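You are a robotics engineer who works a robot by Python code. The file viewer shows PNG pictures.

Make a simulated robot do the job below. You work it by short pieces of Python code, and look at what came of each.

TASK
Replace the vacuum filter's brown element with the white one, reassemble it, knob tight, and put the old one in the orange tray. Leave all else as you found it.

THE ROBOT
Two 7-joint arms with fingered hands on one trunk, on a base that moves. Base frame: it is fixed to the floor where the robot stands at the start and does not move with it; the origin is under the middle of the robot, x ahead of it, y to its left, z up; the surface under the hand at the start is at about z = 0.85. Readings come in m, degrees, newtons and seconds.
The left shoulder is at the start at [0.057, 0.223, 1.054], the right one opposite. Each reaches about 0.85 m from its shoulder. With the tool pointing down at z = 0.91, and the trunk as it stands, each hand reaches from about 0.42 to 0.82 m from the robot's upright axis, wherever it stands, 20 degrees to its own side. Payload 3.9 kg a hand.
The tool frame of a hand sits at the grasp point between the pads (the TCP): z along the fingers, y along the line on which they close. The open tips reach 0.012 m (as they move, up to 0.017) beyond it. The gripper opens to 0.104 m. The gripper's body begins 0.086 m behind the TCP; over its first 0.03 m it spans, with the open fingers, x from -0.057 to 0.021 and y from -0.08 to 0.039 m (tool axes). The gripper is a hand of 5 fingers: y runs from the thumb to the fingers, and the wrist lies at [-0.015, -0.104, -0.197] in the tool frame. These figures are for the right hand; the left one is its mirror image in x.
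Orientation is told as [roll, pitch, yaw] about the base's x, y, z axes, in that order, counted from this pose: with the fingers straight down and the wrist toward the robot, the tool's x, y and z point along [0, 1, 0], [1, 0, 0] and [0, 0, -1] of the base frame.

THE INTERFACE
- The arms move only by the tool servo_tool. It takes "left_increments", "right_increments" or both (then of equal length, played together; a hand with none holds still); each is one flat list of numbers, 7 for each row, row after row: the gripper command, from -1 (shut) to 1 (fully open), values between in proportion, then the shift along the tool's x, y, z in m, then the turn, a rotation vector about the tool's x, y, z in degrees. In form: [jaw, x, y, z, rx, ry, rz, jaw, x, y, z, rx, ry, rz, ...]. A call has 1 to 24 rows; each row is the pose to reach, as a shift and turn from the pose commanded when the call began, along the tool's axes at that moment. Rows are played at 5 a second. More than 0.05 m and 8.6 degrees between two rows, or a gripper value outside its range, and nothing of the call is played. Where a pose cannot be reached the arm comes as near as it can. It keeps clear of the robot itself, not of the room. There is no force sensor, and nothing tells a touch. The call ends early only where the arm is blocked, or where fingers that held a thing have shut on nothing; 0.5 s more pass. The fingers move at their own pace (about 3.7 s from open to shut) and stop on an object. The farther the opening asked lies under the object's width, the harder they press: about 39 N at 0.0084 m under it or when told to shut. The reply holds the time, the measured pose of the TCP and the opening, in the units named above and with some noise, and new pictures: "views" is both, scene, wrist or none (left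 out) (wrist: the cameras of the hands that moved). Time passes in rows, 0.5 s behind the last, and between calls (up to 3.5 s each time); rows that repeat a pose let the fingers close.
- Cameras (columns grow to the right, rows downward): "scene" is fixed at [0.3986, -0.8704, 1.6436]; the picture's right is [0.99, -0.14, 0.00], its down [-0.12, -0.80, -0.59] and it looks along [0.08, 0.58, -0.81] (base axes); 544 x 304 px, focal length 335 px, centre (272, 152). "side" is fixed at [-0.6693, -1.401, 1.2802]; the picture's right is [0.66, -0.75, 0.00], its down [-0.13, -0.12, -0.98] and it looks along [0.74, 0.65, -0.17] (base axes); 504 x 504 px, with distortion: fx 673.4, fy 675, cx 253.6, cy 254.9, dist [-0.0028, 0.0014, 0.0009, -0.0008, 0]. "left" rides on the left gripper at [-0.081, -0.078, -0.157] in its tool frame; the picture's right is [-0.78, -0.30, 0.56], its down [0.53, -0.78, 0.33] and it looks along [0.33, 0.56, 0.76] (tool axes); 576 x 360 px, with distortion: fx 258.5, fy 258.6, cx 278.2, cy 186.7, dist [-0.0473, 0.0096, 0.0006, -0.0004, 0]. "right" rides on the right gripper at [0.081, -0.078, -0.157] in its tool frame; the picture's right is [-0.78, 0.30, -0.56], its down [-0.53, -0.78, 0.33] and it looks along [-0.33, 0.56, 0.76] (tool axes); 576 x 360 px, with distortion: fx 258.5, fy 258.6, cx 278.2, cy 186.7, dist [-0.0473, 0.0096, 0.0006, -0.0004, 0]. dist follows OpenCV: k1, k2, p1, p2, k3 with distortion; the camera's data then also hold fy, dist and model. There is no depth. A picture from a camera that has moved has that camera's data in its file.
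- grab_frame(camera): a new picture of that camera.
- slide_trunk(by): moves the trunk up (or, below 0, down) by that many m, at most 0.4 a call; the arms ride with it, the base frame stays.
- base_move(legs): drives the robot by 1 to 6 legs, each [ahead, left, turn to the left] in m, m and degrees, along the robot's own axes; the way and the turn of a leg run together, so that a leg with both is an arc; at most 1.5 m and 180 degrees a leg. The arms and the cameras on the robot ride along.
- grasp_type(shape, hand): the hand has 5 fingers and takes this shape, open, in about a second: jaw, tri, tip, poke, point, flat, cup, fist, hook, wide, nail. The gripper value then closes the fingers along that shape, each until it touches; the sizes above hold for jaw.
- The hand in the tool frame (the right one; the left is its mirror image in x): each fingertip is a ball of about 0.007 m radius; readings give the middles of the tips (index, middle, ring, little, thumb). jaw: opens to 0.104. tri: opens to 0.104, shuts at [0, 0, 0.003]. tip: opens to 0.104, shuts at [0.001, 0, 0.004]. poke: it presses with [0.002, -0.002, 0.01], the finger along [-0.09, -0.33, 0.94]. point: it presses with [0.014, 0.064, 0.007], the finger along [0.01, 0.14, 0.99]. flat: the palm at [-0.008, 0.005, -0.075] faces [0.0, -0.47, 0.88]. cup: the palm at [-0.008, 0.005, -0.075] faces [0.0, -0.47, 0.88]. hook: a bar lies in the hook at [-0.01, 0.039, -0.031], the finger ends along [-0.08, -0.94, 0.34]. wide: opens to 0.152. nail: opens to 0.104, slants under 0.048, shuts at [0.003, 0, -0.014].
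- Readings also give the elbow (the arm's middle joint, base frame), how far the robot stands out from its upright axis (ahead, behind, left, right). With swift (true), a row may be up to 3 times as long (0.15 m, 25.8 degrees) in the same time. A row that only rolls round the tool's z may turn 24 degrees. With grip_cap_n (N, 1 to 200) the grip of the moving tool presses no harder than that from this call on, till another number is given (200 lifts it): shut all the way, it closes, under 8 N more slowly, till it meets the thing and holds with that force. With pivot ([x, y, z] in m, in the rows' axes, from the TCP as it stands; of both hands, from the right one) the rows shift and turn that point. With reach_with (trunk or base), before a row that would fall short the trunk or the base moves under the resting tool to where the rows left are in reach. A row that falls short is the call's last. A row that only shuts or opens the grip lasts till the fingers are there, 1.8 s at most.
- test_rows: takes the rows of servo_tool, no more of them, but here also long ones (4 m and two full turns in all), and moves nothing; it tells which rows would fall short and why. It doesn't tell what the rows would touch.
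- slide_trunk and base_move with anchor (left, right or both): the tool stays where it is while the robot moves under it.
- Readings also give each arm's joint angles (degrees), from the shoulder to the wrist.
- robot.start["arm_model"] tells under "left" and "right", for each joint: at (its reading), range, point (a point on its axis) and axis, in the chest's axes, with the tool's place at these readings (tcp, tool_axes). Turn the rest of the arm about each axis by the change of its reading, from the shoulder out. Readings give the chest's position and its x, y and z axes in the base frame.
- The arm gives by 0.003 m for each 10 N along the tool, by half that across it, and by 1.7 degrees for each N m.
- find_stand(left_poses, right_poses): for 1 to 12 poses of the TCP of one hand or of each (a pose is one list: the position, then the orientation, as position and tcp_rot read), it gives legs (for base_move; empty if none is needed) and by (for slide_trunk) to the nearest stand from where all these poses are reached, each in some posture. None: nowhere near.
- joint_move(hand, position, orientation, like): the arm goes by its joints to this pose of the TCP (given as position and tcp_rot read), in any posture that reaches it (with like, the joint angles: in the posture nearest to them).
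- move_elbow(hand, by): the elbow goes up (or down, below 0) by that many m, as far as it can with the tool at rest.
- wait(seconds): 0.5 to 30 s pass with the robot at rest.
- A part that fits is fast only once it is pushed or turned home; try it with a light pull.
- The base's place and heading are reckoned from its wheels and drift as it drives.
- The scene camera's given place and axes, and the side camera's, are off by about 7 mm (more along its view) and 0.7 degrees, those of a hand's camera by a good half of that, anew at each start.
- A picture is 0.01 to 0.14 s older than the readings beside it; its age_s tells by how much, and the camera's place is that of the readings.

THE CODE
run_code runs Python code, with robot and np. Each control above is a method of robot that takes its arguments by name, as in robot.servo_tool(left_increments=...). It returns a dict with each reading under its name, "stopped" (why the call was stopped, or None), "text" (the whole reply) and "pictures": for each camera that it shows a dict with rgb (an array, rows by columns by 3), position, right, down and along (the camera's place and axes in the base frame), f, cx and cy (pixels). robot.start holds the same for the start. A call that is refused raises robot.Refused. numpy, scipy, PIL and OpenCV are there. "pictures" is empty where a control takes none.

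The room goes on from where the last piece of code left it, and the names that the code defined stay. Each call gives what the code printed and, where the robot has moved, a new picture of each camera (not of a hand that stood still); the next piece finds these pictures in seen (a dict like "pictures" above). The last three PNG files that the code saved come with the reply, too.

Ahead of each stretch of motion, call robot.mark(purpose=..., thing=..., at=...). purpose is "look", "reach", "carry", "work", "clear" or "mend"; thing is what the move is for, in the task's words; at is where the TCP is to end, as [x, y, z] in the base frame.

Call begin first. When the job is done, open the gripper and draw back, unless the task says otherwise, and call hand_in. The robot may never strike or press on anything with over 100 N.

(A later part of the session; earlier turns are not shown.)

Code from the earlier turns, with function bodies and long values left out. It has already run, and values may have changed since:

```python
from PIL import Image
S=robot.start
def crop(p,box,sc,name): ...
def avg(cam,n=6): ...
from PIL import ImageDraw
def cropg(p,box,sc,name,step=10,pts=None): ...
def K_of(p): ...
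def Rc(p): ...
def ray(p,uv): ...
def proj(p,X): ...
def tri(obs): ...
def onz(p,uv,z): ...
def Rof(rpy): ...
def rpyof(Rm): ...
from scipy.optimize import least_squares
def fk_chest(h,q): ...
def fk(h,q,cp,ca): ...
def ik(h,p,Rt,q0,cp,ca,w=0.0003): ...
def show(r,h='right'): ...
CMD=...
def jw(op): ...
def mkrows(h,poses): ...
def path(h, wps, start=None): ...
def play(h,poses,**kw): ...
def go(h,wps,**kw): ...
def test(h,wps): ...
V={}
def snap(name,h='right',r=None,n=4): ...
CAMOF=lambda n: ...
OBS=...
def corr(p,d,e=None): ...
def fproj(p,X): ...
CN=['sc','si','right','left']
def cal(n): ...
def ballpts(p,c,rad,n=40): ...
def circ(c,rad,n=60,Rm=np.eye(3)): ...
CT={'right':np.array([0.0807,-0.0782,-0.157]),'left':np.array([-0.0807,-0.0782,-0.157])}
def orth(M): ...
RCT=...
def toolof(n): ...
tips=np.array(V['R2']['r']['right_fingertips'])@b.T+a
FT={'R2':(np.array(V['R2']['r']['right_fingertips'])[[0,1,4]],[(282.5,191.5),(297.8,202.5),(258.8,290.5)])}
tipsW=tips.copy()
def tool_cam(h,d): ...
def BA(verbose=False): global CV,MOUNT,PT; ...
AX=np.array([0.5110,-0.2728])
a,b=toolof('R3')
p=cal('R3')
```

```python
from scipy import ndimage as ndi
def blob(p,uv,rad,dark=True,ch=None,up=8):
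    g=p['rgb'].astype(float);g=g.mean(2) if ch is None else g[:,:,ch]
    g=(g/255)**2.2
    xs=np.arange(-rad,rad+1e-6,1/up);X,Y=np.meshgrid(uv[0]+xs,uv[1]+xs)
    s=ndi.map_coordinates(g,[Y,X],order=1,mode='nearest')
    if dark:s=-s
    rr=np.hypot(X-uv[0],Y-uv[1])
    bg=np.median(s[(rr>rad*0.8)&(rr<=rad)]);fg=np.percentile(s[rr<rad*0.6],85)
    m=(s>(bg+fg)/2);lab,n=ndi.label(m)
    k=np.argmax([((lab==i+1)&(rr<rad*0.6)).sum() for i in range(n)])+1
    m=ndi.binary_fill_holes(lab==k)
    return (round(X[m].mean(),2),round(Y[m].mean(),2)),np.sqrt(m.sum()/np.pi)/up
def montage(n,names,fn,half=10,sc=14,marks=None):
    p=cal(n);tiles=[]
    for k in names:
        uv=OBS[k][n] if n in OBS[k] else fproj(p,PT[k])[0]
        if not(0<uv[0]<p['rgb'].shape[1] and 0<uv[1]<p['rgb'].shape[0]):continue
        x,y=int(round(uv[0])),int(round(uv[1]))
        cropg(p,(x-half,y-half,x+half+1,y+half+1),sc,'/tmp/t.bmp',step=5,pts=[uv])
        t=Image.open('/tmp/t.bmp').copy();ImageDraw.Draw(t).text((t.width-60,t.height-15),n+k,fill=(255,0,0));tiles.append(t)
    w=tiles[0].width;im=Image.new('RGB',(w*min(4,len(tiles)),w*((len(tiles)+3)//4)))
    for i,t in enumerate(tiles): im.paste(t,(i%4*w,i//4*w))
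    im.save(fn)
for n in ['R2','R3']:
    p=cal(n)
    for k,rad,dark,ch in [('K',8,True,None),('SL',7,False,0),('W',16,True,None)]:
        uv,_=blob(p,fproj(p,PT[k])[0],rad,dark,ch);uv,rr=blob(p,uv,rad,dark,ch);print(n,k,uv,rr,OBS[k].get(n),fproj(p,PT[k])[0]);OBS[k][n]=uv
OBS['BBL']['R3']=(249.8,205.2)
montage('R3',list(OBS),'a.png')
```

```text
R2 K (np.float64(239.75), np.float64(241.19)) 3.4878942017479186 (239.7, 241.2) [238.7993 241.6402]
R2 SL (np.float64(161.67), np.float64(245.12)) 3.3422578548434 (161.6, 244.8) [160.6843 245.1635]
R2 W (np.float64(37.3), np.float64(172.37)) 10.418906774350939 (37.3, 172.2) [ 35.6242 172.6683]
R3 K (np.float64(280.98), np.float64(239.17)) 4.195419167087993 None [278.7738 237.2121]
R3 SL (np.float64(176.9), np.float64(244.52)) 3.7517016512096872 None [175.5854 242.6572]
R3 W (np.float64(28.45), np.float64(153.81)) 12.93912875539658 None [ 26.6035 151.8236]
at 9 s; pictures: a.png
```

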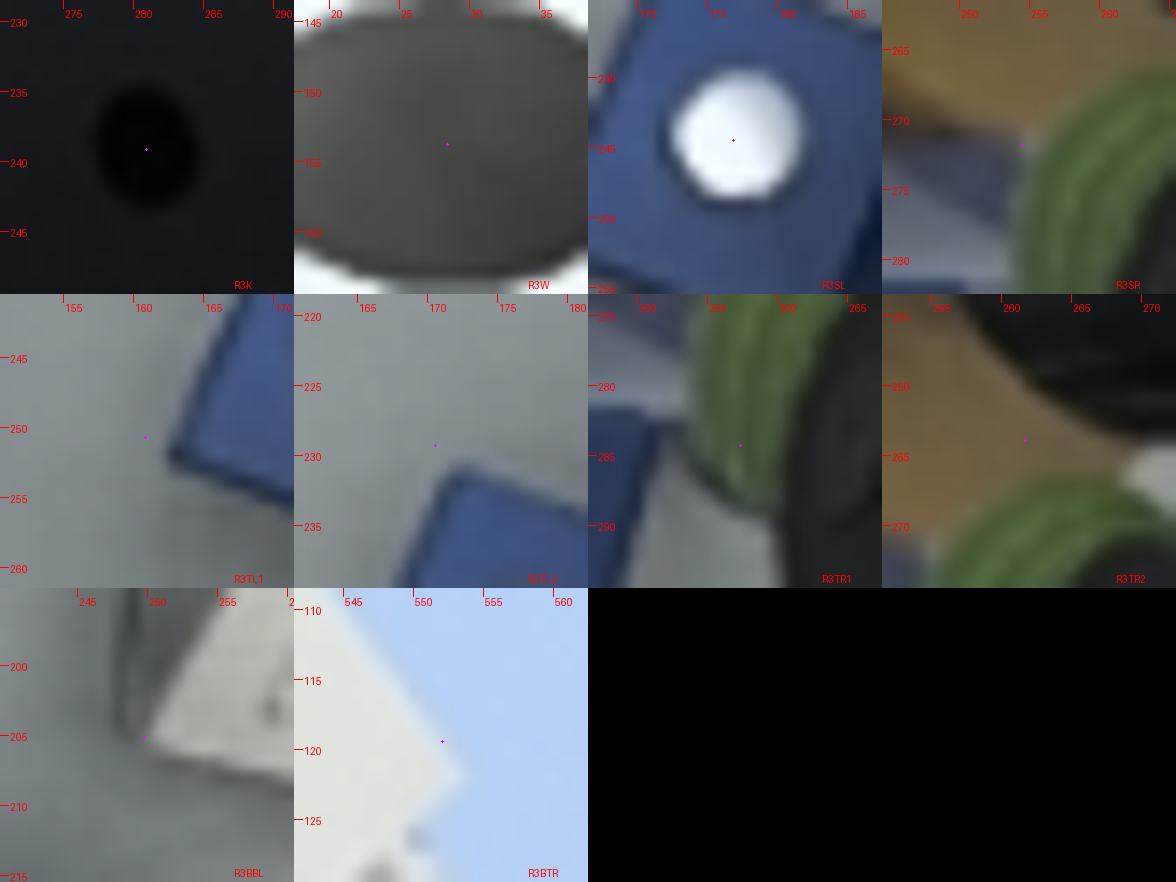

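```python
snap('R3b');a,b=toolof('R3b');print(a,rpyof(b))
def auto(n,keys=('K','SL','W')):
    p=cal(n)
    for k,rad,dark,ch in [('K',0.0065,True,None),('SL',0.008,False,0),('SR',0.008,False,0),('W',0.0145,True,None)]:
        if k not in keys: continue
        u0=fproj(p,PT[k])[0];pr=np.linalg.norm(fproj(p,circ(PT[k],rad))-u0,axis=1).mean()
        if not(5<u0[0]<570 and 5<u0[1]<355):continue
        uv,_=blob(p,u0,pr,dark,ch);uv,rr=blob(p,uv,pr,dark,ch);uv=tuple(map(float,uv));print(n,k,uv,round(rr/pr*rad,4),uv-u0);OBS[k][n]=uv
auto('R3b')
OBS['TL1']['R3']=(162.3,253);OBS['TL2']['R3']=(171.8,230.4);OBS['BTR']['R3']=(554.3,121.8);OBS['BBL']['R3']=(249.8,205.6)
BA(True)
```

```text
R3b cam in cmd tool [ 0.0792 -0.078  -0.1594]
[ 0.5107 -0.2736  0.977 ] [  0.1316   0.1266 -29.7902]
R3b K (280.97, 239.17) 0.0034 [2.1962 1.9579]
R3b SL (176.9, 244.51) 0.0038 [1.3146 1.8528]
R3b W (28.45, 153.8) 0.0086 [1.8465 1.9764]
cost 56.08987623659315 86 tips [ 0.1 -0.3 -0.2  0.  -0.3  0.1  0.9 -0.6  1.4 -0.4 -0.6  0.5  0.5  0.6]
sc [-0.743  -1.4731  9.14  ] [-0.3612  0.5037 -0.0108] [2.9 3.3 2.9]
si [-3.8519 -6.8061  3.6208] [ 0.0516 -0.0157 -0.2535] [5.1 5.1 5.3]
right [-2.2056 -2.6535 -4.0747] [ 0.2472 -0.0812  0.2599] [0.7 0.7 0.8]
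left [-0.5911 -3.9675  0.9065] [ 0.1233 -0.0138 -0.1349] [0.8 1.1 1.2]
K [ 0.5102 -0.2729  0.979 ] [0.5 0.6 0.8] {'R0': (0.2, -0.1), 'sc': (-0.0, -0.1), 'si': (-0.1, -0.0), 'R2': (0.1, 0.0), 'R3': (-0.1, 0.2), 'R3b': (-0.1, -0.0)}
W [ 0.5941 -0.1091  0.8987] [0.7 0.7 1.3] {'R0': (0.1, 0.1), 'L0': (0.2, 0.0), 'sc': (-0.0, -0.3), 'si': (-0.2, 0.3), 'R2': (-0.1, 0.0), 'L1': (0.0, -0.1), 'R3': (-0.0, -0.1), 'R3b': (-0.0, 0.0)}
SL [ 0.5287 -0.2282  0.8565] [0.6 0.7 1.1] {'R0': (0.1, 0.0), 'R2': (-0.0, -0.1), 'L1': (-0.0, 0.3), 'R3': (0.1, -0.0), 'R3b': (0.1, -0.1)}
SR [ 0.491  -0.3174  0.8566] [0.8 0.8 1.1] {'R0': (0.0, -0.2), 'sc': (-0.1, 0.1), 'si': (0.1, 0.1)}
TL1 [ 0.5221 -0.2151  0.8501] [0.7 0.7 1.4] {'R0': (-0.1, 0.1), 'R2': (-0.2, 0.3), 'L1': (0.2, -0.1), 'R3': (-0.0, -0.4)}
TL2 [ 0.5442 -0.2243  0.8517] [0.7 0.7 1.3] {'R0': (0.1, -0.2), 'R2': (0.1, 0.1), 'L1': (-0.1, -0.1), 'L0': (-0.1, -0.1), 'R3': (0.2, 0.3)}
TR1 [ 0.4765 -0.3217  0.8526] [1.  0.9 1.9] {'R0': (-0.0, 0.1), 'sc': (0.2, -0.1)}
TR2 [ 0.4992 -0.331   0.8521] [1.1 0.9 1.9] {'R0': (-0.0, 0.0), 'sc': (0.0, -0.0)}
BBL [ 0.5752 -0.3203  0.8532] [0.7 0.8 1.1] {'R0': (-0.1, 0.0), 'sc': (-0.0, 0.6), 'si': (-0.3, -0.4), 'R2': (0.1, -0.2), 'R3': (-0.2, 0.1)}
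BTL [ 0.7229 -0.3435  1.1149] [1.4 0.9 1.1] {'R0': (-0.1, -0.1), 'sc': (-0.3, -0.1), 'si': (0.6, 0.0)}
BTR [ 0.6579 -0.7576  1.1157] [1.5 1.7 1.6] {'R0': (-0.0, 0.3), 'sc': (0.0, 0.0), 'si': (-0.1, -0.1), 'R3': (-0.1, -0.2)}
L0 [ 0.2 -0.3 -0.3] [-0.01 -0.02  0.01]
L1 [-0.2 -0.1  0. ] [-0.02  0.03 -0.01]
R0 [ 0.2 -0.6  0. ] [-0.02 -0.04 -0.13]
R2 [-0.9  0.2  0.4] [0.02 0.06 0.02]
R3 [ 0.7  0.3 -0.2] [ 0.02 -0.03  0.09]
R3b [ 0.7  0.4 -0.1] [ 0.02 -0.04  0.03]
at 9 s; pictures: none, as the robot has not moved
```

```python
for k in OBS: OBS[k].pop('R3b',None)
AX=np.array([0.5102,-0.2727])
robot.mark(purpose='work',thing='knob',at=[*AX,0.975])
r=go('right',[([*AX,0.975],[0,0,-30],jw(0.04),1),([*AX,0.975],[0,0,-30],-1,1)],grip_cap_n=35)
snap('R4')
r=go('right',[([*AX,0.975],[0,0,-20],-1,2),([*AX,0.975],[0,0,120],-1,12)])
snap('R5');a,b=toolof('R5');print(a,rpyof(b))
def enh(p,g=0.5):
    q=dict(p);q['rgb']=(255*(p['rgb']/255.)**g).astype(np.uint8);return q
cropg(enh(V['R4']),(225,185,325,300),8,'a.png')
cropg(enh(V['R5']),(225,185,325,300),8,'b.png')
```

```text
t 9.8 stopped None
  right_position [0.5086, -0.272, 0.9765]
  right_tcp_rot [0.2, 0.1, -29.8]
  right_opening 0.0257
  right_fingertips [[0.009, 0.0204, 0.002], [-0.0086, 0.0201, 0.003], [-0.0245, -0.0071, -0.0638], [-0.0357, -0.0078, -0.0685], [0.0014, -0.02, 0.0021]]
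  right_joint angles [66.4, 50.6, -67.5, 109.1, 39.9, -92.7, 80.7]
  right_elbow [0.2213, -0.4638, 1.1394]
  chest position [-0.0252, -0.0017, 1.2234]
  robot x, y, heading [0.0005, -0.0026, 0.0]
  read-cmd [-0.0016  0.0007  0.0015] [ 0.2232 -0.013   0.1998]
R4 cam in cmd tool [ 0.0801 -0.0804 -0.1604]
t 13.1 stopped None
  right_position [0.5105, -0.2724, 0.978]
  right_tcp_rot [-0.3, -0.3, 119.9]
  right_opening 0.0257
  right_fingertips [[0.009, 0.0204, 0.002], [-0.0086, 0.0201, 0.003], [-0.0249, -0.0045, -0.0653], [-0.0366, -0.0054, -0.071], [0.0014, -0.02, 0.0021]]
  right_joint angles [74.6, 38.1, -64.8, 56.1, 107.8, -103.1, -99.6]
  right_elbow [0.2743, -0.4131, 1.1545]
  chest position [-0.0227, -0.0016, 1.2234]
  robot x, y, heading [0.0006, -0.0026, 0.0]
  read-cmd [0.0003 0.0003 0.003 ] [ 0.4097 -0.1102 -0.1008]
R5 cam in cmd tool [ 0.0823 -0.0788 -0.1585]
[ 0.5099 -0.2734  0.9771] [ -0.2721  -0.1533 119.8167]
at 13 s; pictures: scene, right, side, a.png, b.png
```

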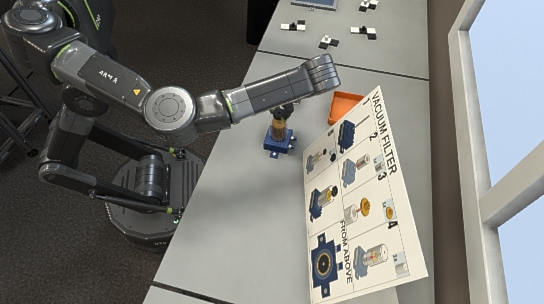

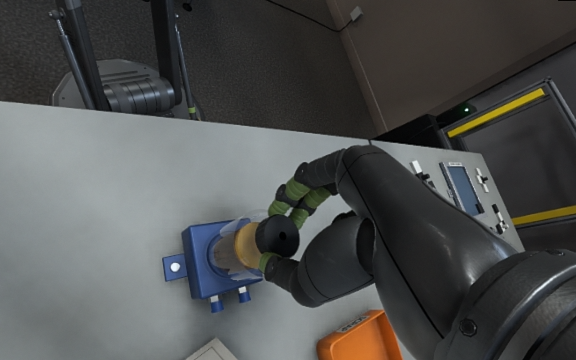

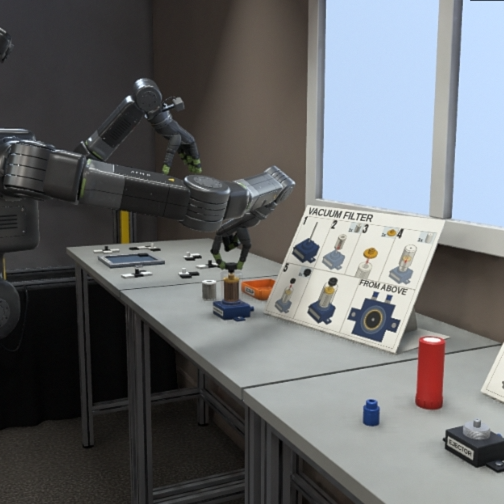

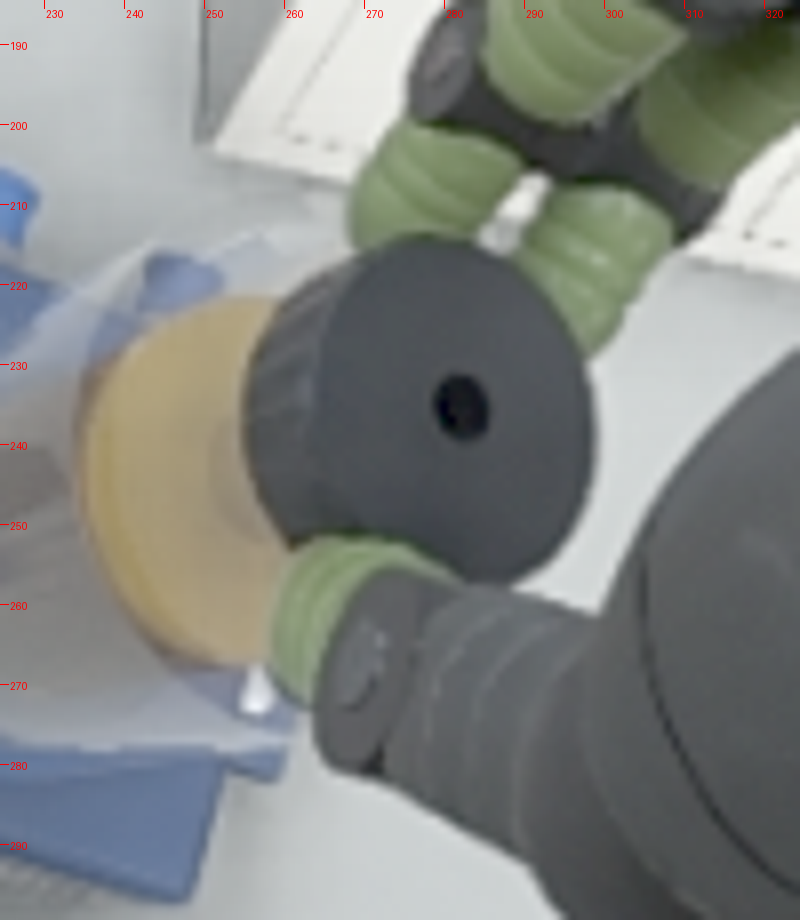

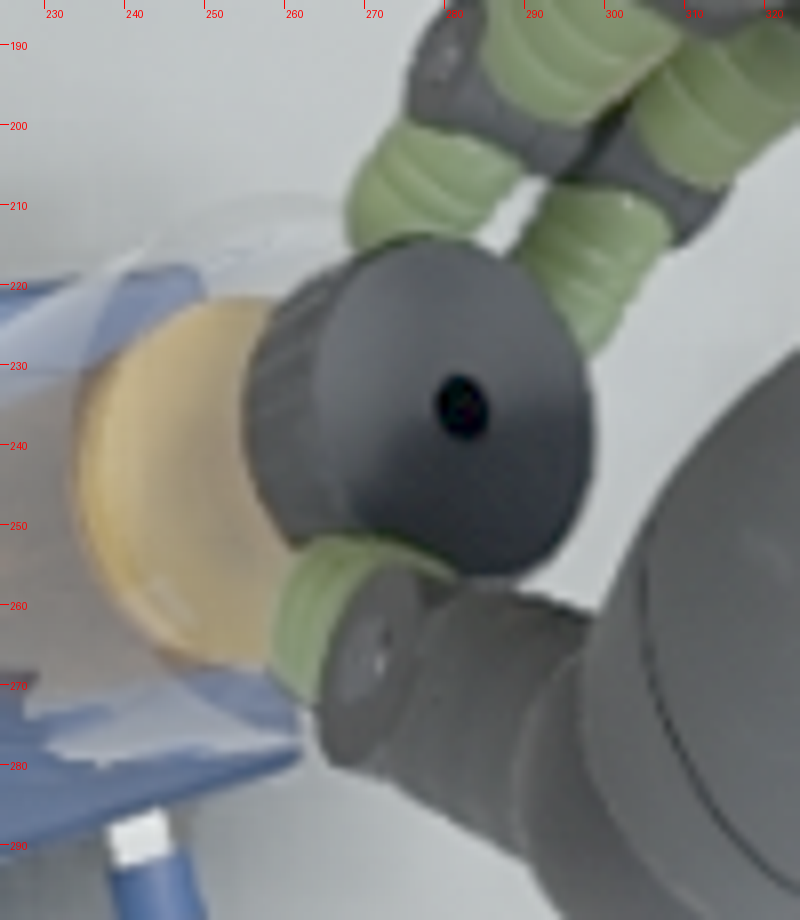

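```python
auto('R4',('SL','W','K'));auto('R5',('SR',))
montage('R4',list(OBS),'a.png');montage('R5',list(OBS),'b.png')
V['si5']=avg('side',8)
def pair(ps,box,sc,fn,g=1,step=10):
    ts=[]
    for p in ps:
        cropg(enh(p,g),box,sc,'/tmp/t.bmp',step=step);ts.append(Image.open('/tmp/t.bmp').copy())
    im=Image.new('RGB',(sum(t.width for t in ts),ts[0].height))
    for i,t in enumerate(ts): im.paste(t,(i*t.width,0))
    im.save(fn)
pair([V['si2'],V['si5']],(212,250,250,290),16,'c.png')
for n in ['si2','si5']: print(V[n]['rgb'][258:276,229:233].mean((1,2)).round())
tc=tool_cam('right',MOUNT['right'])
for z in [-0.001,-0.002,-0.003]: print(onz(tc,OBS['K']['R4'],z))
```

```text
R4 K (282.18, 235.61) 0.0034 [0.8559 0.8809]
R4 SL (178.49, 241.46) 0.0039 [0.0856 0.5255]
R4 W (31.56, 150.47) 0.0087 [-0.9948  0.1323]
R5 SR (174.57, 266.46) 0.004 [ 0.9308 -1.3387]
[154. 156. 157. 157. 131.  75.  60.  43.  28.  27.  27.  26.  20.  15.
  40.  97. 120.  99.]
[154. 156. 157. 156. 112.  57.  55.  41.  27.  27.  27.  24.  16.  14.
  47. 100. 121.  95.]
[-0.0012  0.0024 -0.001 ]
[-0.0007  0.0019 -0.002 ]
[-0.0001  0.0014 -0.003 ]
at 13 s; pictures: a.png, b.png, c.png
```

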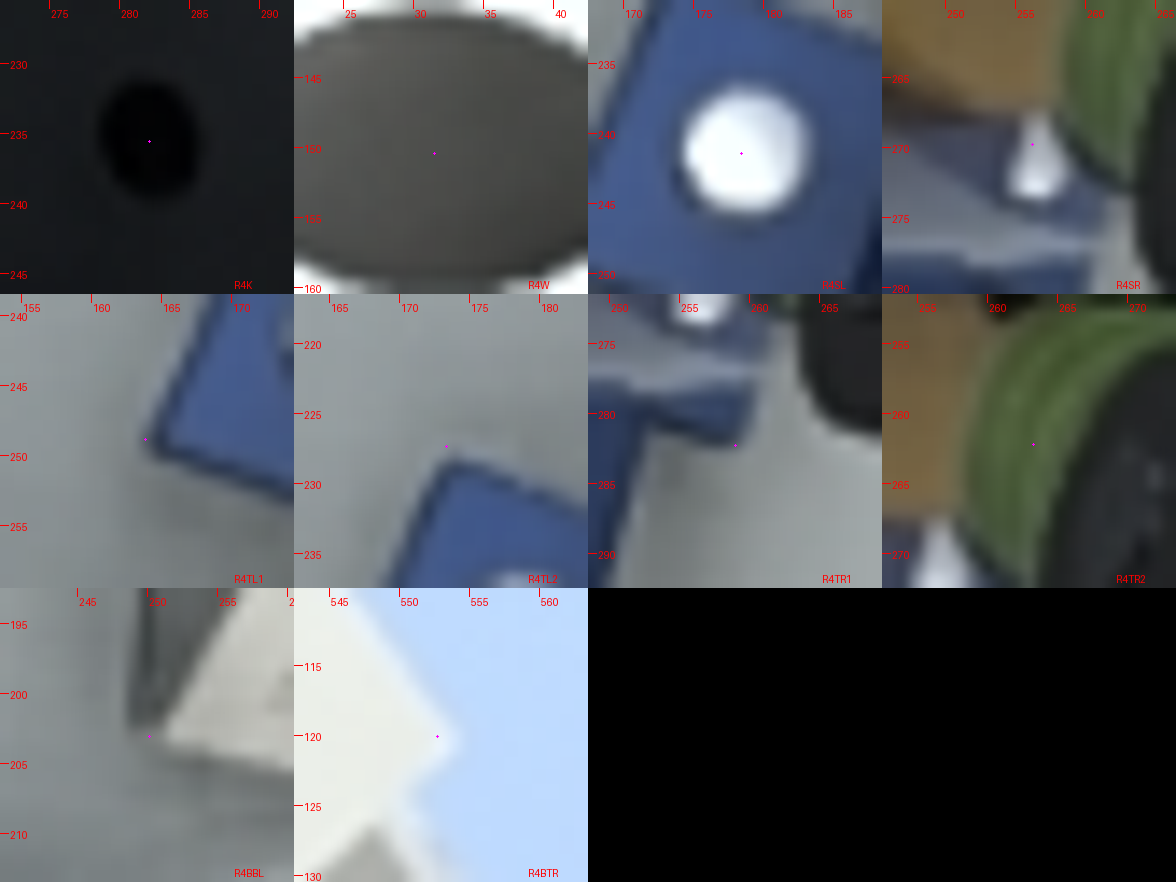

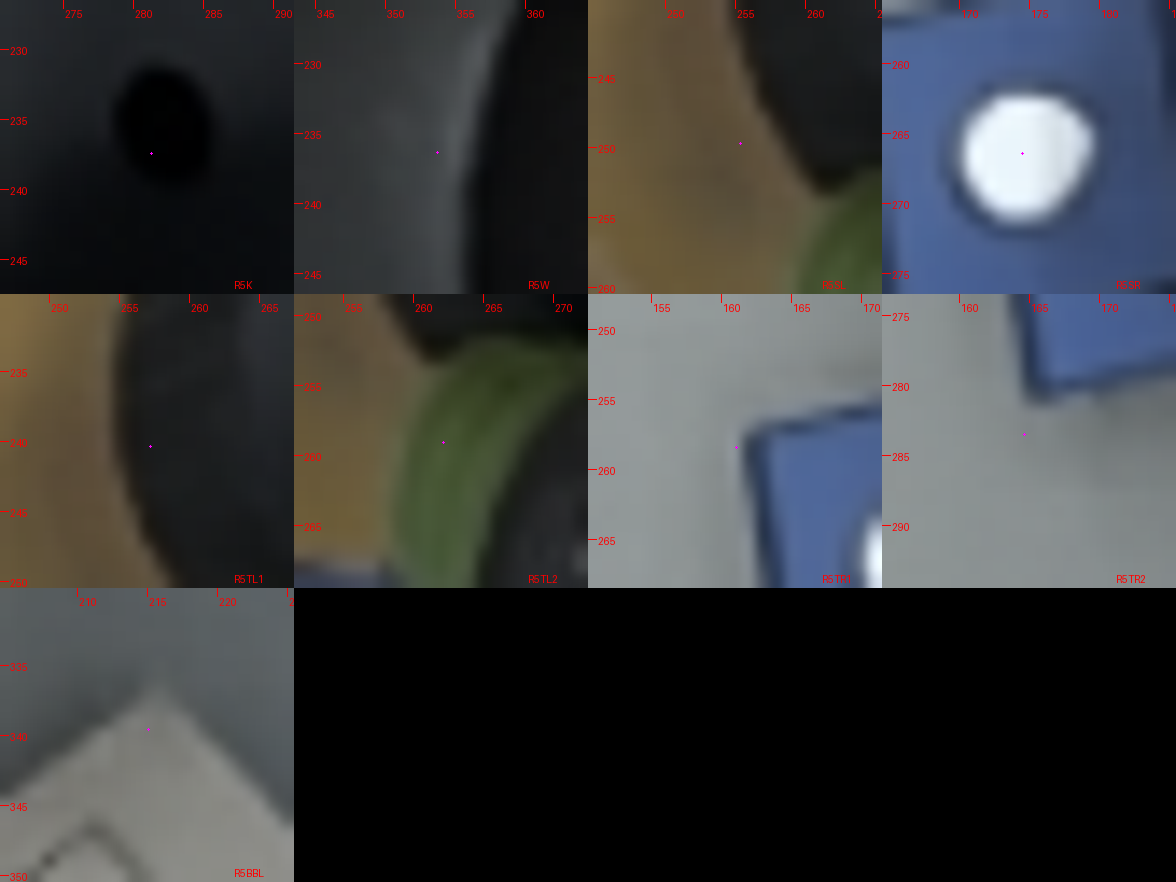

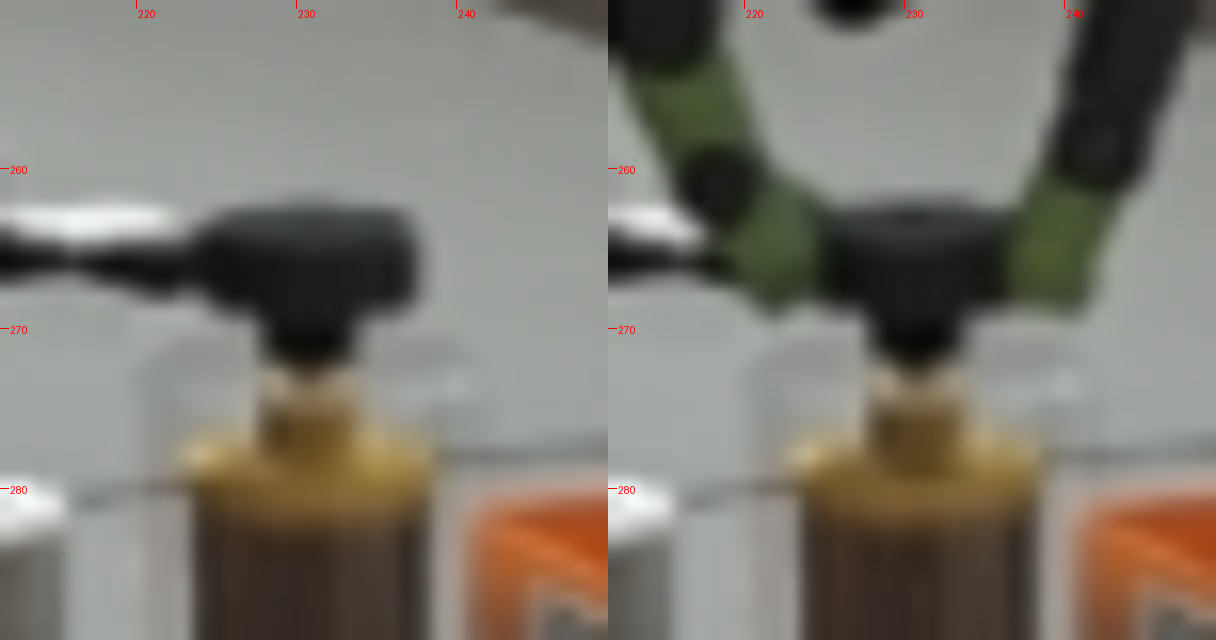

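```python
OBS['TR1']['R5']=(161.3,257.2);OBS['TR2']['R5']=(164.9,281.5);OBS['BBL']['R5']=(215.8,336.2)
OBS['BBL']['R4']=(250.8,203.3);OBS['BTR']['R4']=(554.5,120.3);OBS['TL1']['R4']=(163.9,250);OBS['TL2']['R4']=(173.4,227.9)
BA()
AX=PT['K'][:2].copy()
KO=np.array([-0.0003,0.0016,0])
def at(c,z,yaw,off=KO): 
    return np.array([c[0],c[1],z])-Rof([0,0,yaw])@off
def arc(c,z0,z1,y0,y1,j,n,off=KO):
    return [(at(c,z0+(z1-z0)*i/n,y0+(y1-y0)*i/n,off),Rof([0,0,y0+(y1-y0)*i/n]),j) for i in range(1,n+1)]
ps=[(at(AX,0.975,120),Rof([0,0,120]),jw(0.046))]+arc(AX,0.975,0.975,120,-30,jw(0.046),8)
try:
    r=play('right',ps)
except robot.Refused as e: print('refused',e)
```

```text
cost 73.25899294496654 102 tips [ 0.1 -0.4 -0.2  0.  -0.1 -0.1  1.2 -0.5  1.7 -0.4 -0.3  0.5  0.8  0.7]
sc [-1.1877 -0.5734 11.0901] [-0.2791  0.5076 -0.0271] [2.8 3.1 2.8]
si [-2.9394 -6.5178  6.823 ] [ 0.0664 -0.0677 -0.2072] [5.1 5.  5.1]
right [-2.0342 -2.98   -4.1654] [ 0.0945 -0.1414  0.2498] [0.7 0.7 0.8]
left [-0.6596 -4.0561  0.8627] [ 0.0881  0.0038 -0.0463] [0.8 1.1 1.2]
K [ 0.5099 -0.2726  0.9792] [0.4 0.5 0.8] 
W [ 0.5936 -0.1088  0.899 ] [0.6 0.6 1.2] 
SL [ 0.5282 -0.2278  0.8567] [0.5 0.5 1.1] 
SR [ 0.491  -0.3168  0.8567] [0.5 0.5 1. ] 
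TL1 [ 0.5214 -0.2146  0.8503] [0.5 0.5 1.3] 
TL2 [ 0.5436 -0.2239  0.8518] [0.5 0.5 1.3] 
TR1 [ 0.4763 -0.3214  0.852 ] [0.6 0.6 1.5] 
TR2 [ 0.4985 -0.3307  0.8524] [0.6 0.6 1.6] 
BBL [ 0.5741 -0.3194  0.8541] [0.5 0.5 1. ] 
BTL [ 0.7219 -0.3433  1.1148] [1.3 0.9 1.1] 
BTR [ 0.657  -0.7567  1.1153] [1.4 1.6 1.5] 
L0 [ 0.1 -0.1 -0.2] [-0.   -0.01  0.01]
L1 [-0.2 -0.1  0. ] [-0.02  0.03 -0.01]
R0 [ 0.4 -0.4  0.2] [ 0.03 -0.08 -0.1 ]
R2 [-0.9  0.3  0.5] [0.02 0.06 0.02]
R3 [ 0.6  0.7 -0.1] [-0.   -0.03  0.08]
R4 [ 0.7 -0.1 -1.1] [0.02 0.   0.04]
R5 [ 0.4 -0.4  0.4] [-0.02 -0.03 -0.05]
t 15.4 stopped None
  right_position [0.5072, -0.2707, 0.9771]
  right_tcp_rot [0.1, -0.4, -29.9]
  right_opening 0.0471
  right_fingertips [[0.0082, 0.0298, 0.0038], [-0.0087, 0.0299, 0.0042], [-0.0244, -0.0067, -0.0549], [-0.0371, -0.0083, -0.0615], [-0.0005, -0.03, 0.0021]]
  right_joint angles [66.4, 50.7, -67.8, 109.7, 39.3, -93.0, 81.5]
  right_elbow [0.2191, -0.4636, 1.1406]
  chest position [-0.025, -0.0024, 1.2234]
  robot x, y, heading [0.0006, -0.0026, 0.0]
  read-cmd [-0.0014  0.0008  0.0021] [-0.1131 -0.3965  0.1003]
at 15 s; pictures: scene, right, side
```

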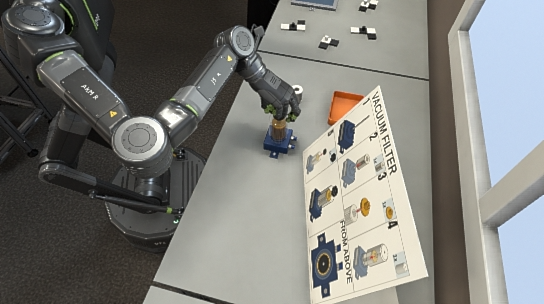

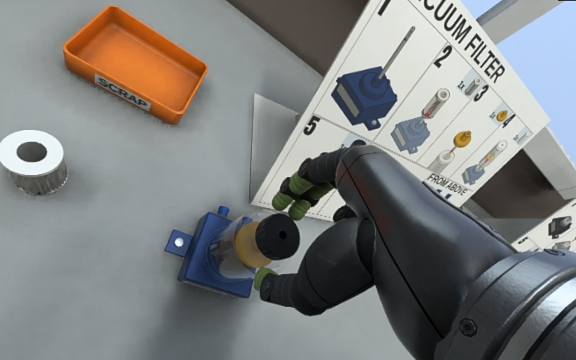

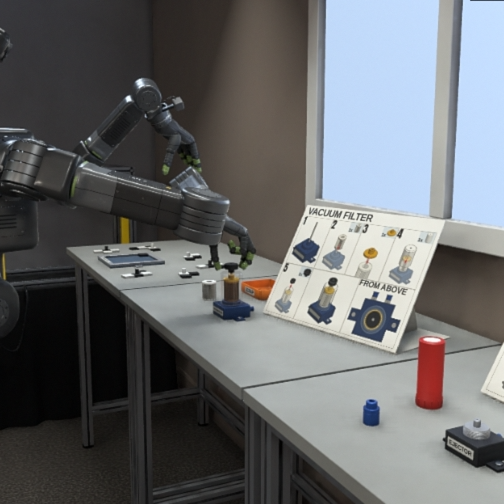

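```python
def jawrow(h,j): return [(CMD[h][0].copy(),CMD[h][1].copy(),j)]
def shift_est(pa,pb,box,rng=(-8,3),rx=(0,0.01)):
    a=pa['rgb'].astype(float).mean(2);b=pb['rgb'].astype(float).mean(2)
    X,Y=np.meshgrid(np.arange(box[0],box[2]),np.arange(box[1],box[3]));best=[]
    for dx in np.arange(rx[0],rx[1],0.05):
      for dy in np.arange(rng[0],rng[1],0.02):
        s=ndi.map_coordinates(b[box[1]-12:box[3]+12,box[0]-12:box[2]+12],[Y-box[1]+12+dy,X-box[0]+12+dx],order=3)
        best.append((np.std(s-a[Y,X]),dx,dy))
    return np.round(min(best),2)
snap('R6');auto('R6',('SL','W'))
r=play('right',jawrow('right',-1)+arc(AX,0.975,0.9775,-30,120,-1,10),grip_cap_n=25)
snap('R7');V['si7']=avg('side',8)
print(shift_est(V['si5'],V['si7'],(228,259,234,266)))
pair([V['si5'],V['si7']],(212,250,250,290),16,'c.png')
pair([V['R5'],V['R7']],(225,195,315,290),7,'b.png',0.5)
```

```text
R6 cam in cmd tool [ 0.0802 -0.0804 -0.1587]
R6 SL (178.29, 242.1) 0.0038 [-1.0637  1.0023]
R6 W (31.33, 151.55) 0.0087 [-1.3783  0.9994]
t 19.3 stopped None
  right_position [0.5105, -0.2722, 0.9782]
  right_tcp_rot [-0.2, -0.4, 120.2]
  right_opening 0.0225
  right_fingertips [[0.0089, 0.0202, 0.0038], [-0.0099, 0.0192, 0.0042], [-0.0251, -0.0053, -0.0652], [-0.0369, -0.0047, -0.07], [0.0015, -0.0205, 0.0029]]
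  right_joint angles [75.5, 38.3, -66.6, 56.1, 109.1, -102.7, -100.0]
  right_elbow [0.2747, -0.4104, 1.1602]
  chest position [-0.0216, -0.0021, 1.2232]
  robot x, y, heading [0.0006, -0.0026, 0.0]
  read-cmd [0.0001 0.0019 0.0007] [0.4464 0.0276 0.1993]
R7 cam in cmd tool [ 0.081  -0.0785 -0.1568]
[ 2.45  0.   -0.16]
at 19 s; pictures: scene, right, side, c.png, b.png
```

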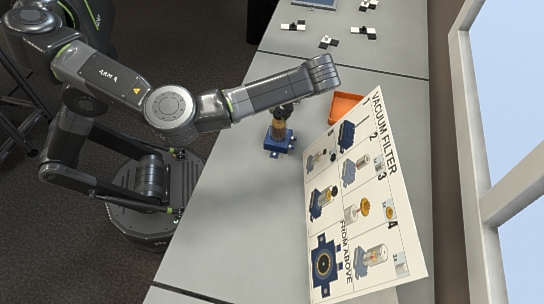

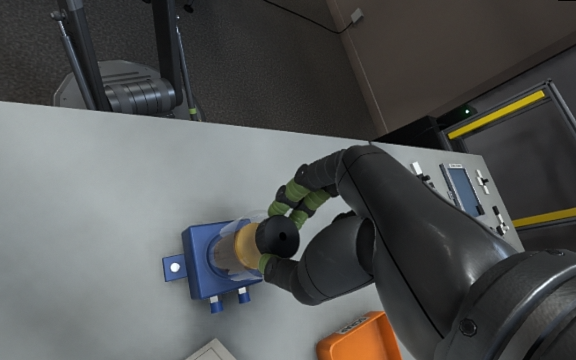

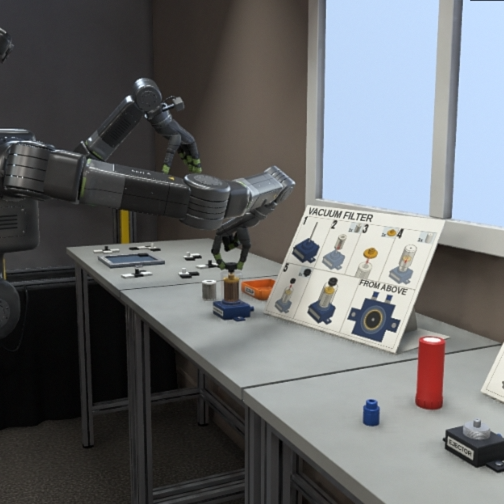

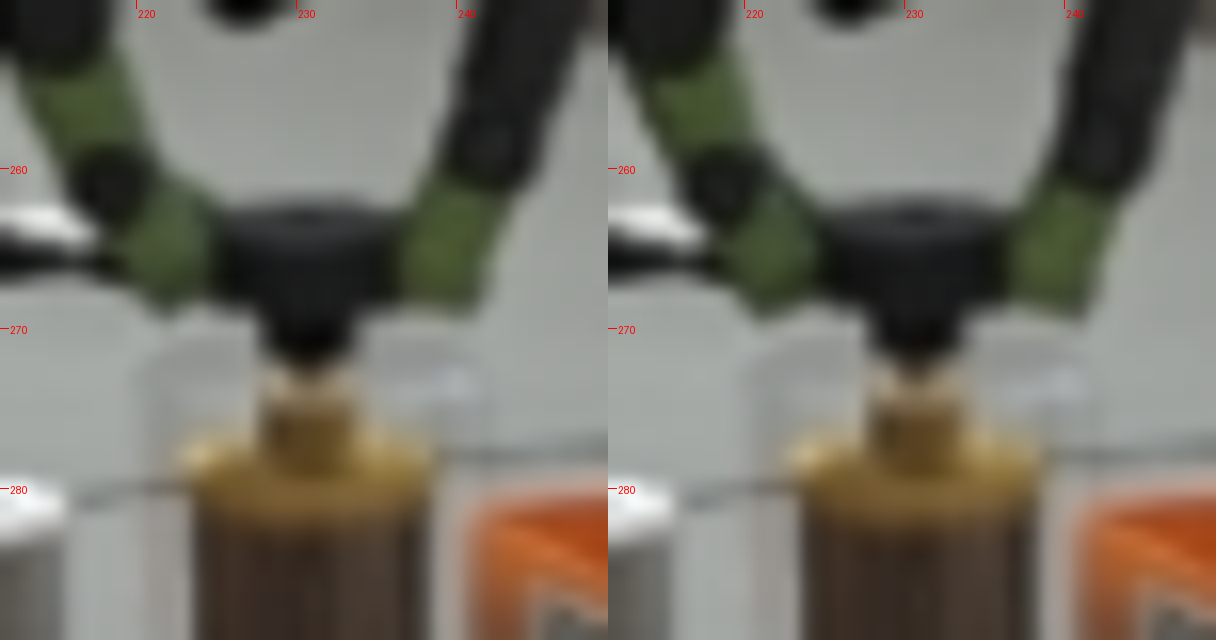

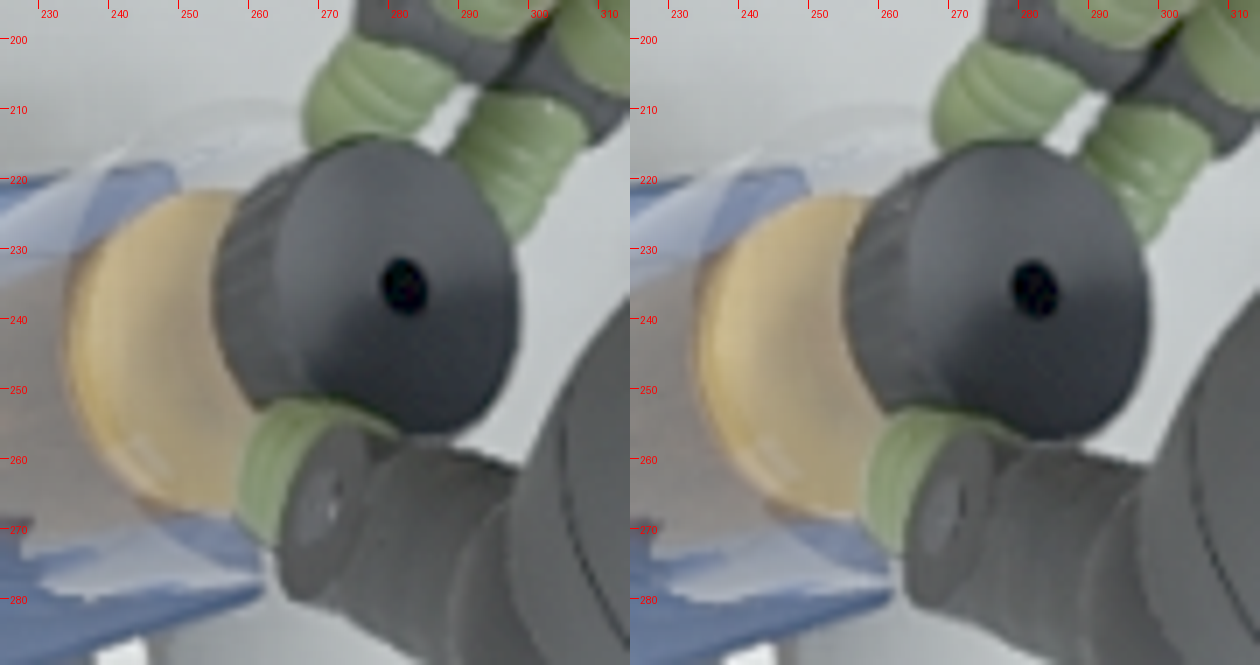

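```python
turned=300;rise=0.00083;yaw=120
def knobrise(p): return 0.00042-shift_est(V['si5'],p,(228,259,234,266))[2]*0.00247
def stroke_out():
    global turned,rise,yaw
    z=0.9745+rise
    r=play('right',jawrow('right',jw(0.044))+arc(AX,CMD['right'][0][2],z,yaw,-45,jw(0.044),9)+[(at(AX,z,-45),Rof([0,0,-45]),-1)]+arc(AX,z,z+0.003,-45,135,-1,11))
    if r['stopped']: return 'stop'
    yaw=135;turned+=180
    p=avg('side',6);V['silast']=p;nr=knobrise(p);d=nr-rise;rise=nr
    print('turned',turned,'rise',rise,d)
    return 'free' if d>0.0013 else ('ok' if d>0.0002 else 'odd')
for i in range(2):
    s=stroke_out();print(s)
    if s!='ok':break
snap('R8')
pair([V['si5'],V['silast']],(212,250,250,290),16,'c.png')
pair([V['R5'],V['R8']],(225,195,315,290),7,'b.png',0.5)
```

```text
t 26.6 stopped None
  right_position [0.5097, -0.2713, 0.9772]
  right_tcp_rot [-0.1, -0.2, 134.9]
  right_opening 0.0238
  right_fingertips [[0.0089, 0.0202, 0.0038], [-0.0093, 0.0198, 0.0035], [-0.0245, -0.0037, -0.0671], [-0.037, -0.0046, -0.0714], [0.0004, -0.0196, 0.0032]]
  right_joint angles [77.7, 33.0, -68.4, 49.0, 105.8, -111.2, -114.1]
  right_elbow [0.2942, -0.3877, 1.1629]
  chest position [-0.0214, -0.0019, 1.2234]
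  robot x, y, heading [0.0006, -0.0026, 0.0]
  read-cmd [-0.0011  0.0026 -0.0011] [ 0.2122  0.0705 -0.1002]
turned 480 rise 0.0012598000000000002 0.00042980000000000015
ok
t 33.8 stopped None
  right_position [0.5096, -0.2713, 0.9775]
  right_tcp_rot [-0.2, -0.3, 135.0]
  right_opening 0.0226
  right_fingertips [[0.0102, 0.0201, 0.0045], [-0.0093, 0.0198, 0.0035], [-0.0248, -0.0045, -0.0651], [-0.037, -0.0046, -0.0714], [0.0012, -0.02, 0.0022]]
  right_joint angles [78.1, 33.1, -69.3, 48.8, 106.6, -110.9, -114.6]
  right_elbow [0.2933, -0.3868, 1.1683]
  chest position [-0.0226, -0.0021, 1.2236]
  robot x, y, heading [0.0006, -0.0026, 0.0]
  read-cmd [-0.0012  0.0026 -0.0013] [ 0.3536  0.0707 -0.0005]
turned 660 rise 0.0016056 0.00034579999999999984
ok
R8 cam in cmd tool [ 0.0816 -0.0778 -0.1569]
at 34 s; pictures: scene, right, side, c.png, b.png
```

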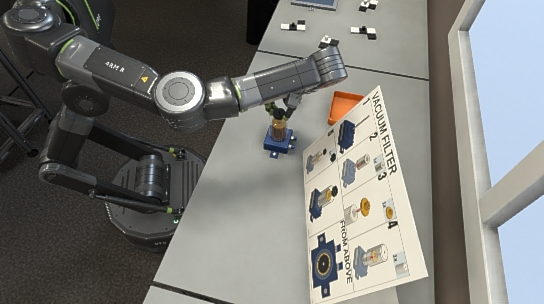

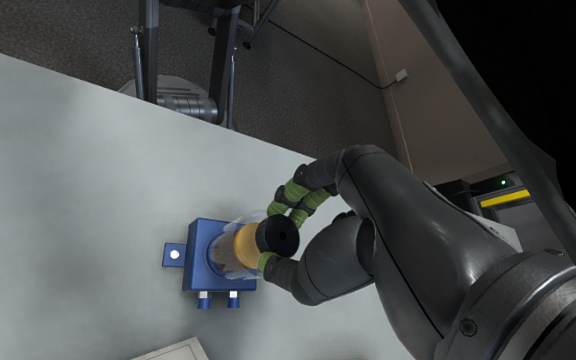

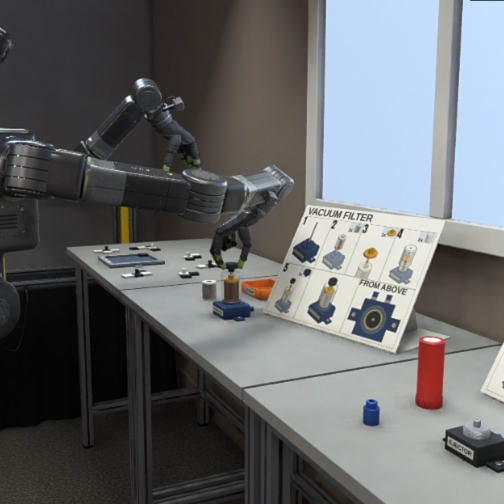

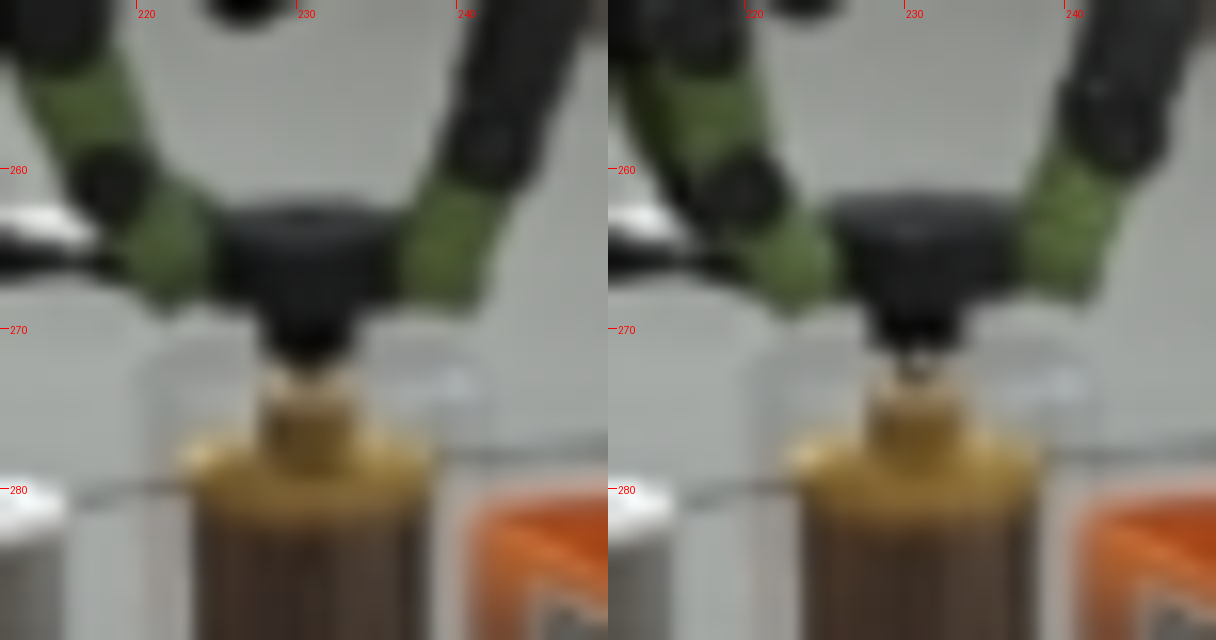

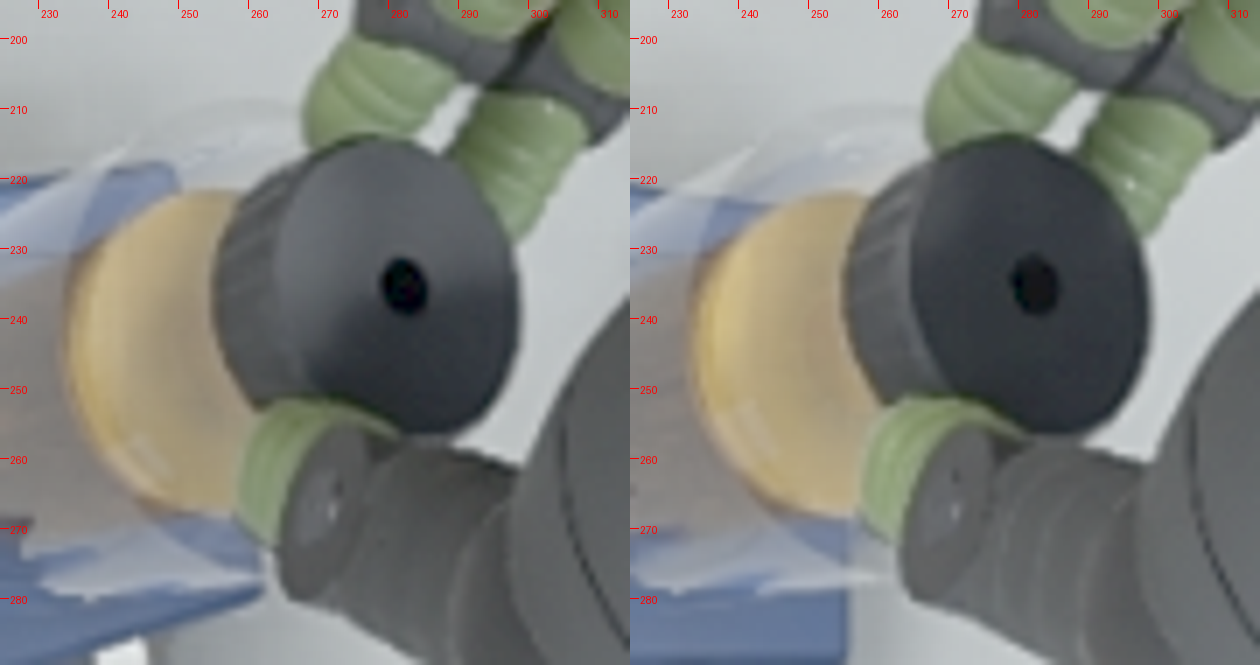

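```python
for i in range(3):
    s=stroke_out();print(s)
    if s!='ok':break
snap('R9')
pair([V['si5'],V['silast']],(212,250,250,290),16,'c.png')
pair([V['R8'],V['R9']],(225,195,315,290),7,'b.png',0.5)
```

```text
t 41.2 stopped None
  right_position [0.5112, -0.2738, 0.9802]
  right_tcp_rot [-0.4, -0.1, 135.0]
  right_opening 0.0245
  right_fingertips [[0.0092, 0.0208, 0.0038], [-0.0097, 0.0219, 0.0024], [-0.0247, -0.0059, -0.0658], [-0.037, -0.0046, -0.0714], [0.0003, -0.0193, 0.0019]]
  right_joint angles [78.0, 33.3, -69.1, 49.0, 106.4, -110.7, -114.5]
  right_elbow [0.2923, -0.3865, 1.1685]
  chest position [-0.0225, -0.0033, 1.2227]
  robot x, y, heading [0.0006, -0.0026, 0.0]
  read-cmd [0.0004 0.0001 0.0011] [ 0.3536 -0.2121 -0.0003]
turned 840 rise 0.002149 0.0005433999999999999
ok
t 48.3 stopped None
  right_position [0.5093, -0.2734, 0.9793]
  right_tcp_rot [-0.4, -0.1, 135.1]
  right_opening 0.0229
  right_fingertips [[0.0083, 0.0192, 0.004], [-0.0102, 0.0201, 0.003], [-0.0247, -0.0043, -0.0663], [-0.037, -0.0053, -0.07], [-0.0017, -0.0196, 0.003]]
  right_joint angles [77.7, 33.3, -68.3, 49.5, 105.8, -111.1, -114.3]
  right_elbow [0.2915, -0.3873, 1.1678]
  chest position [-0.0234, -0.0024, 1.2226]
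  robot x, y, heading [0.0006, -0.0026, 0.0]
  read-cmd [-0.0015  0.0005 -0.0003] [ 0.3537 -0.2118  0.0997]
turned 1020 rise 0.0026924 0.0005434000000000003
ok
t 55.3 stopped None
  right_position [0.5104, -0.2714, 0.9803]
  right_tcp_rot [-0.3, -0.1, 135.3]
  right_opening 0.0212
  right_fingertips [[0.011, 0.0189, 0.0036], [-0.0088, 0.0187, 0.0046], [-0.0247, -0.0039, -0.0643], [-0.0373, -0.0057, -0.0701], [0.0014, -0.0199, 0.0028]]
  right_joint angles [78.3, 33.3, -69.7, 49.3, 106.8, -110.8, -114.5]
  right_elbow [0.293, -0.3864, 1.1684]
  chest position [-0.0219, -0.0011, 1.2235]
  robot x, y, heading [0.0005, -0.0026, 0.0]
  read-cmd [-0.0004  0.0025  0.0001] [ 0.2832 -0.1407  0.2997]
turned 1200 rise 0.003137 0.00044459999999999986
ok
R9 cam in cmd tool [ 0.0804 -0.0771 -0.1568]
at 55 s; pictures: scene, side, c.png, b.png
```

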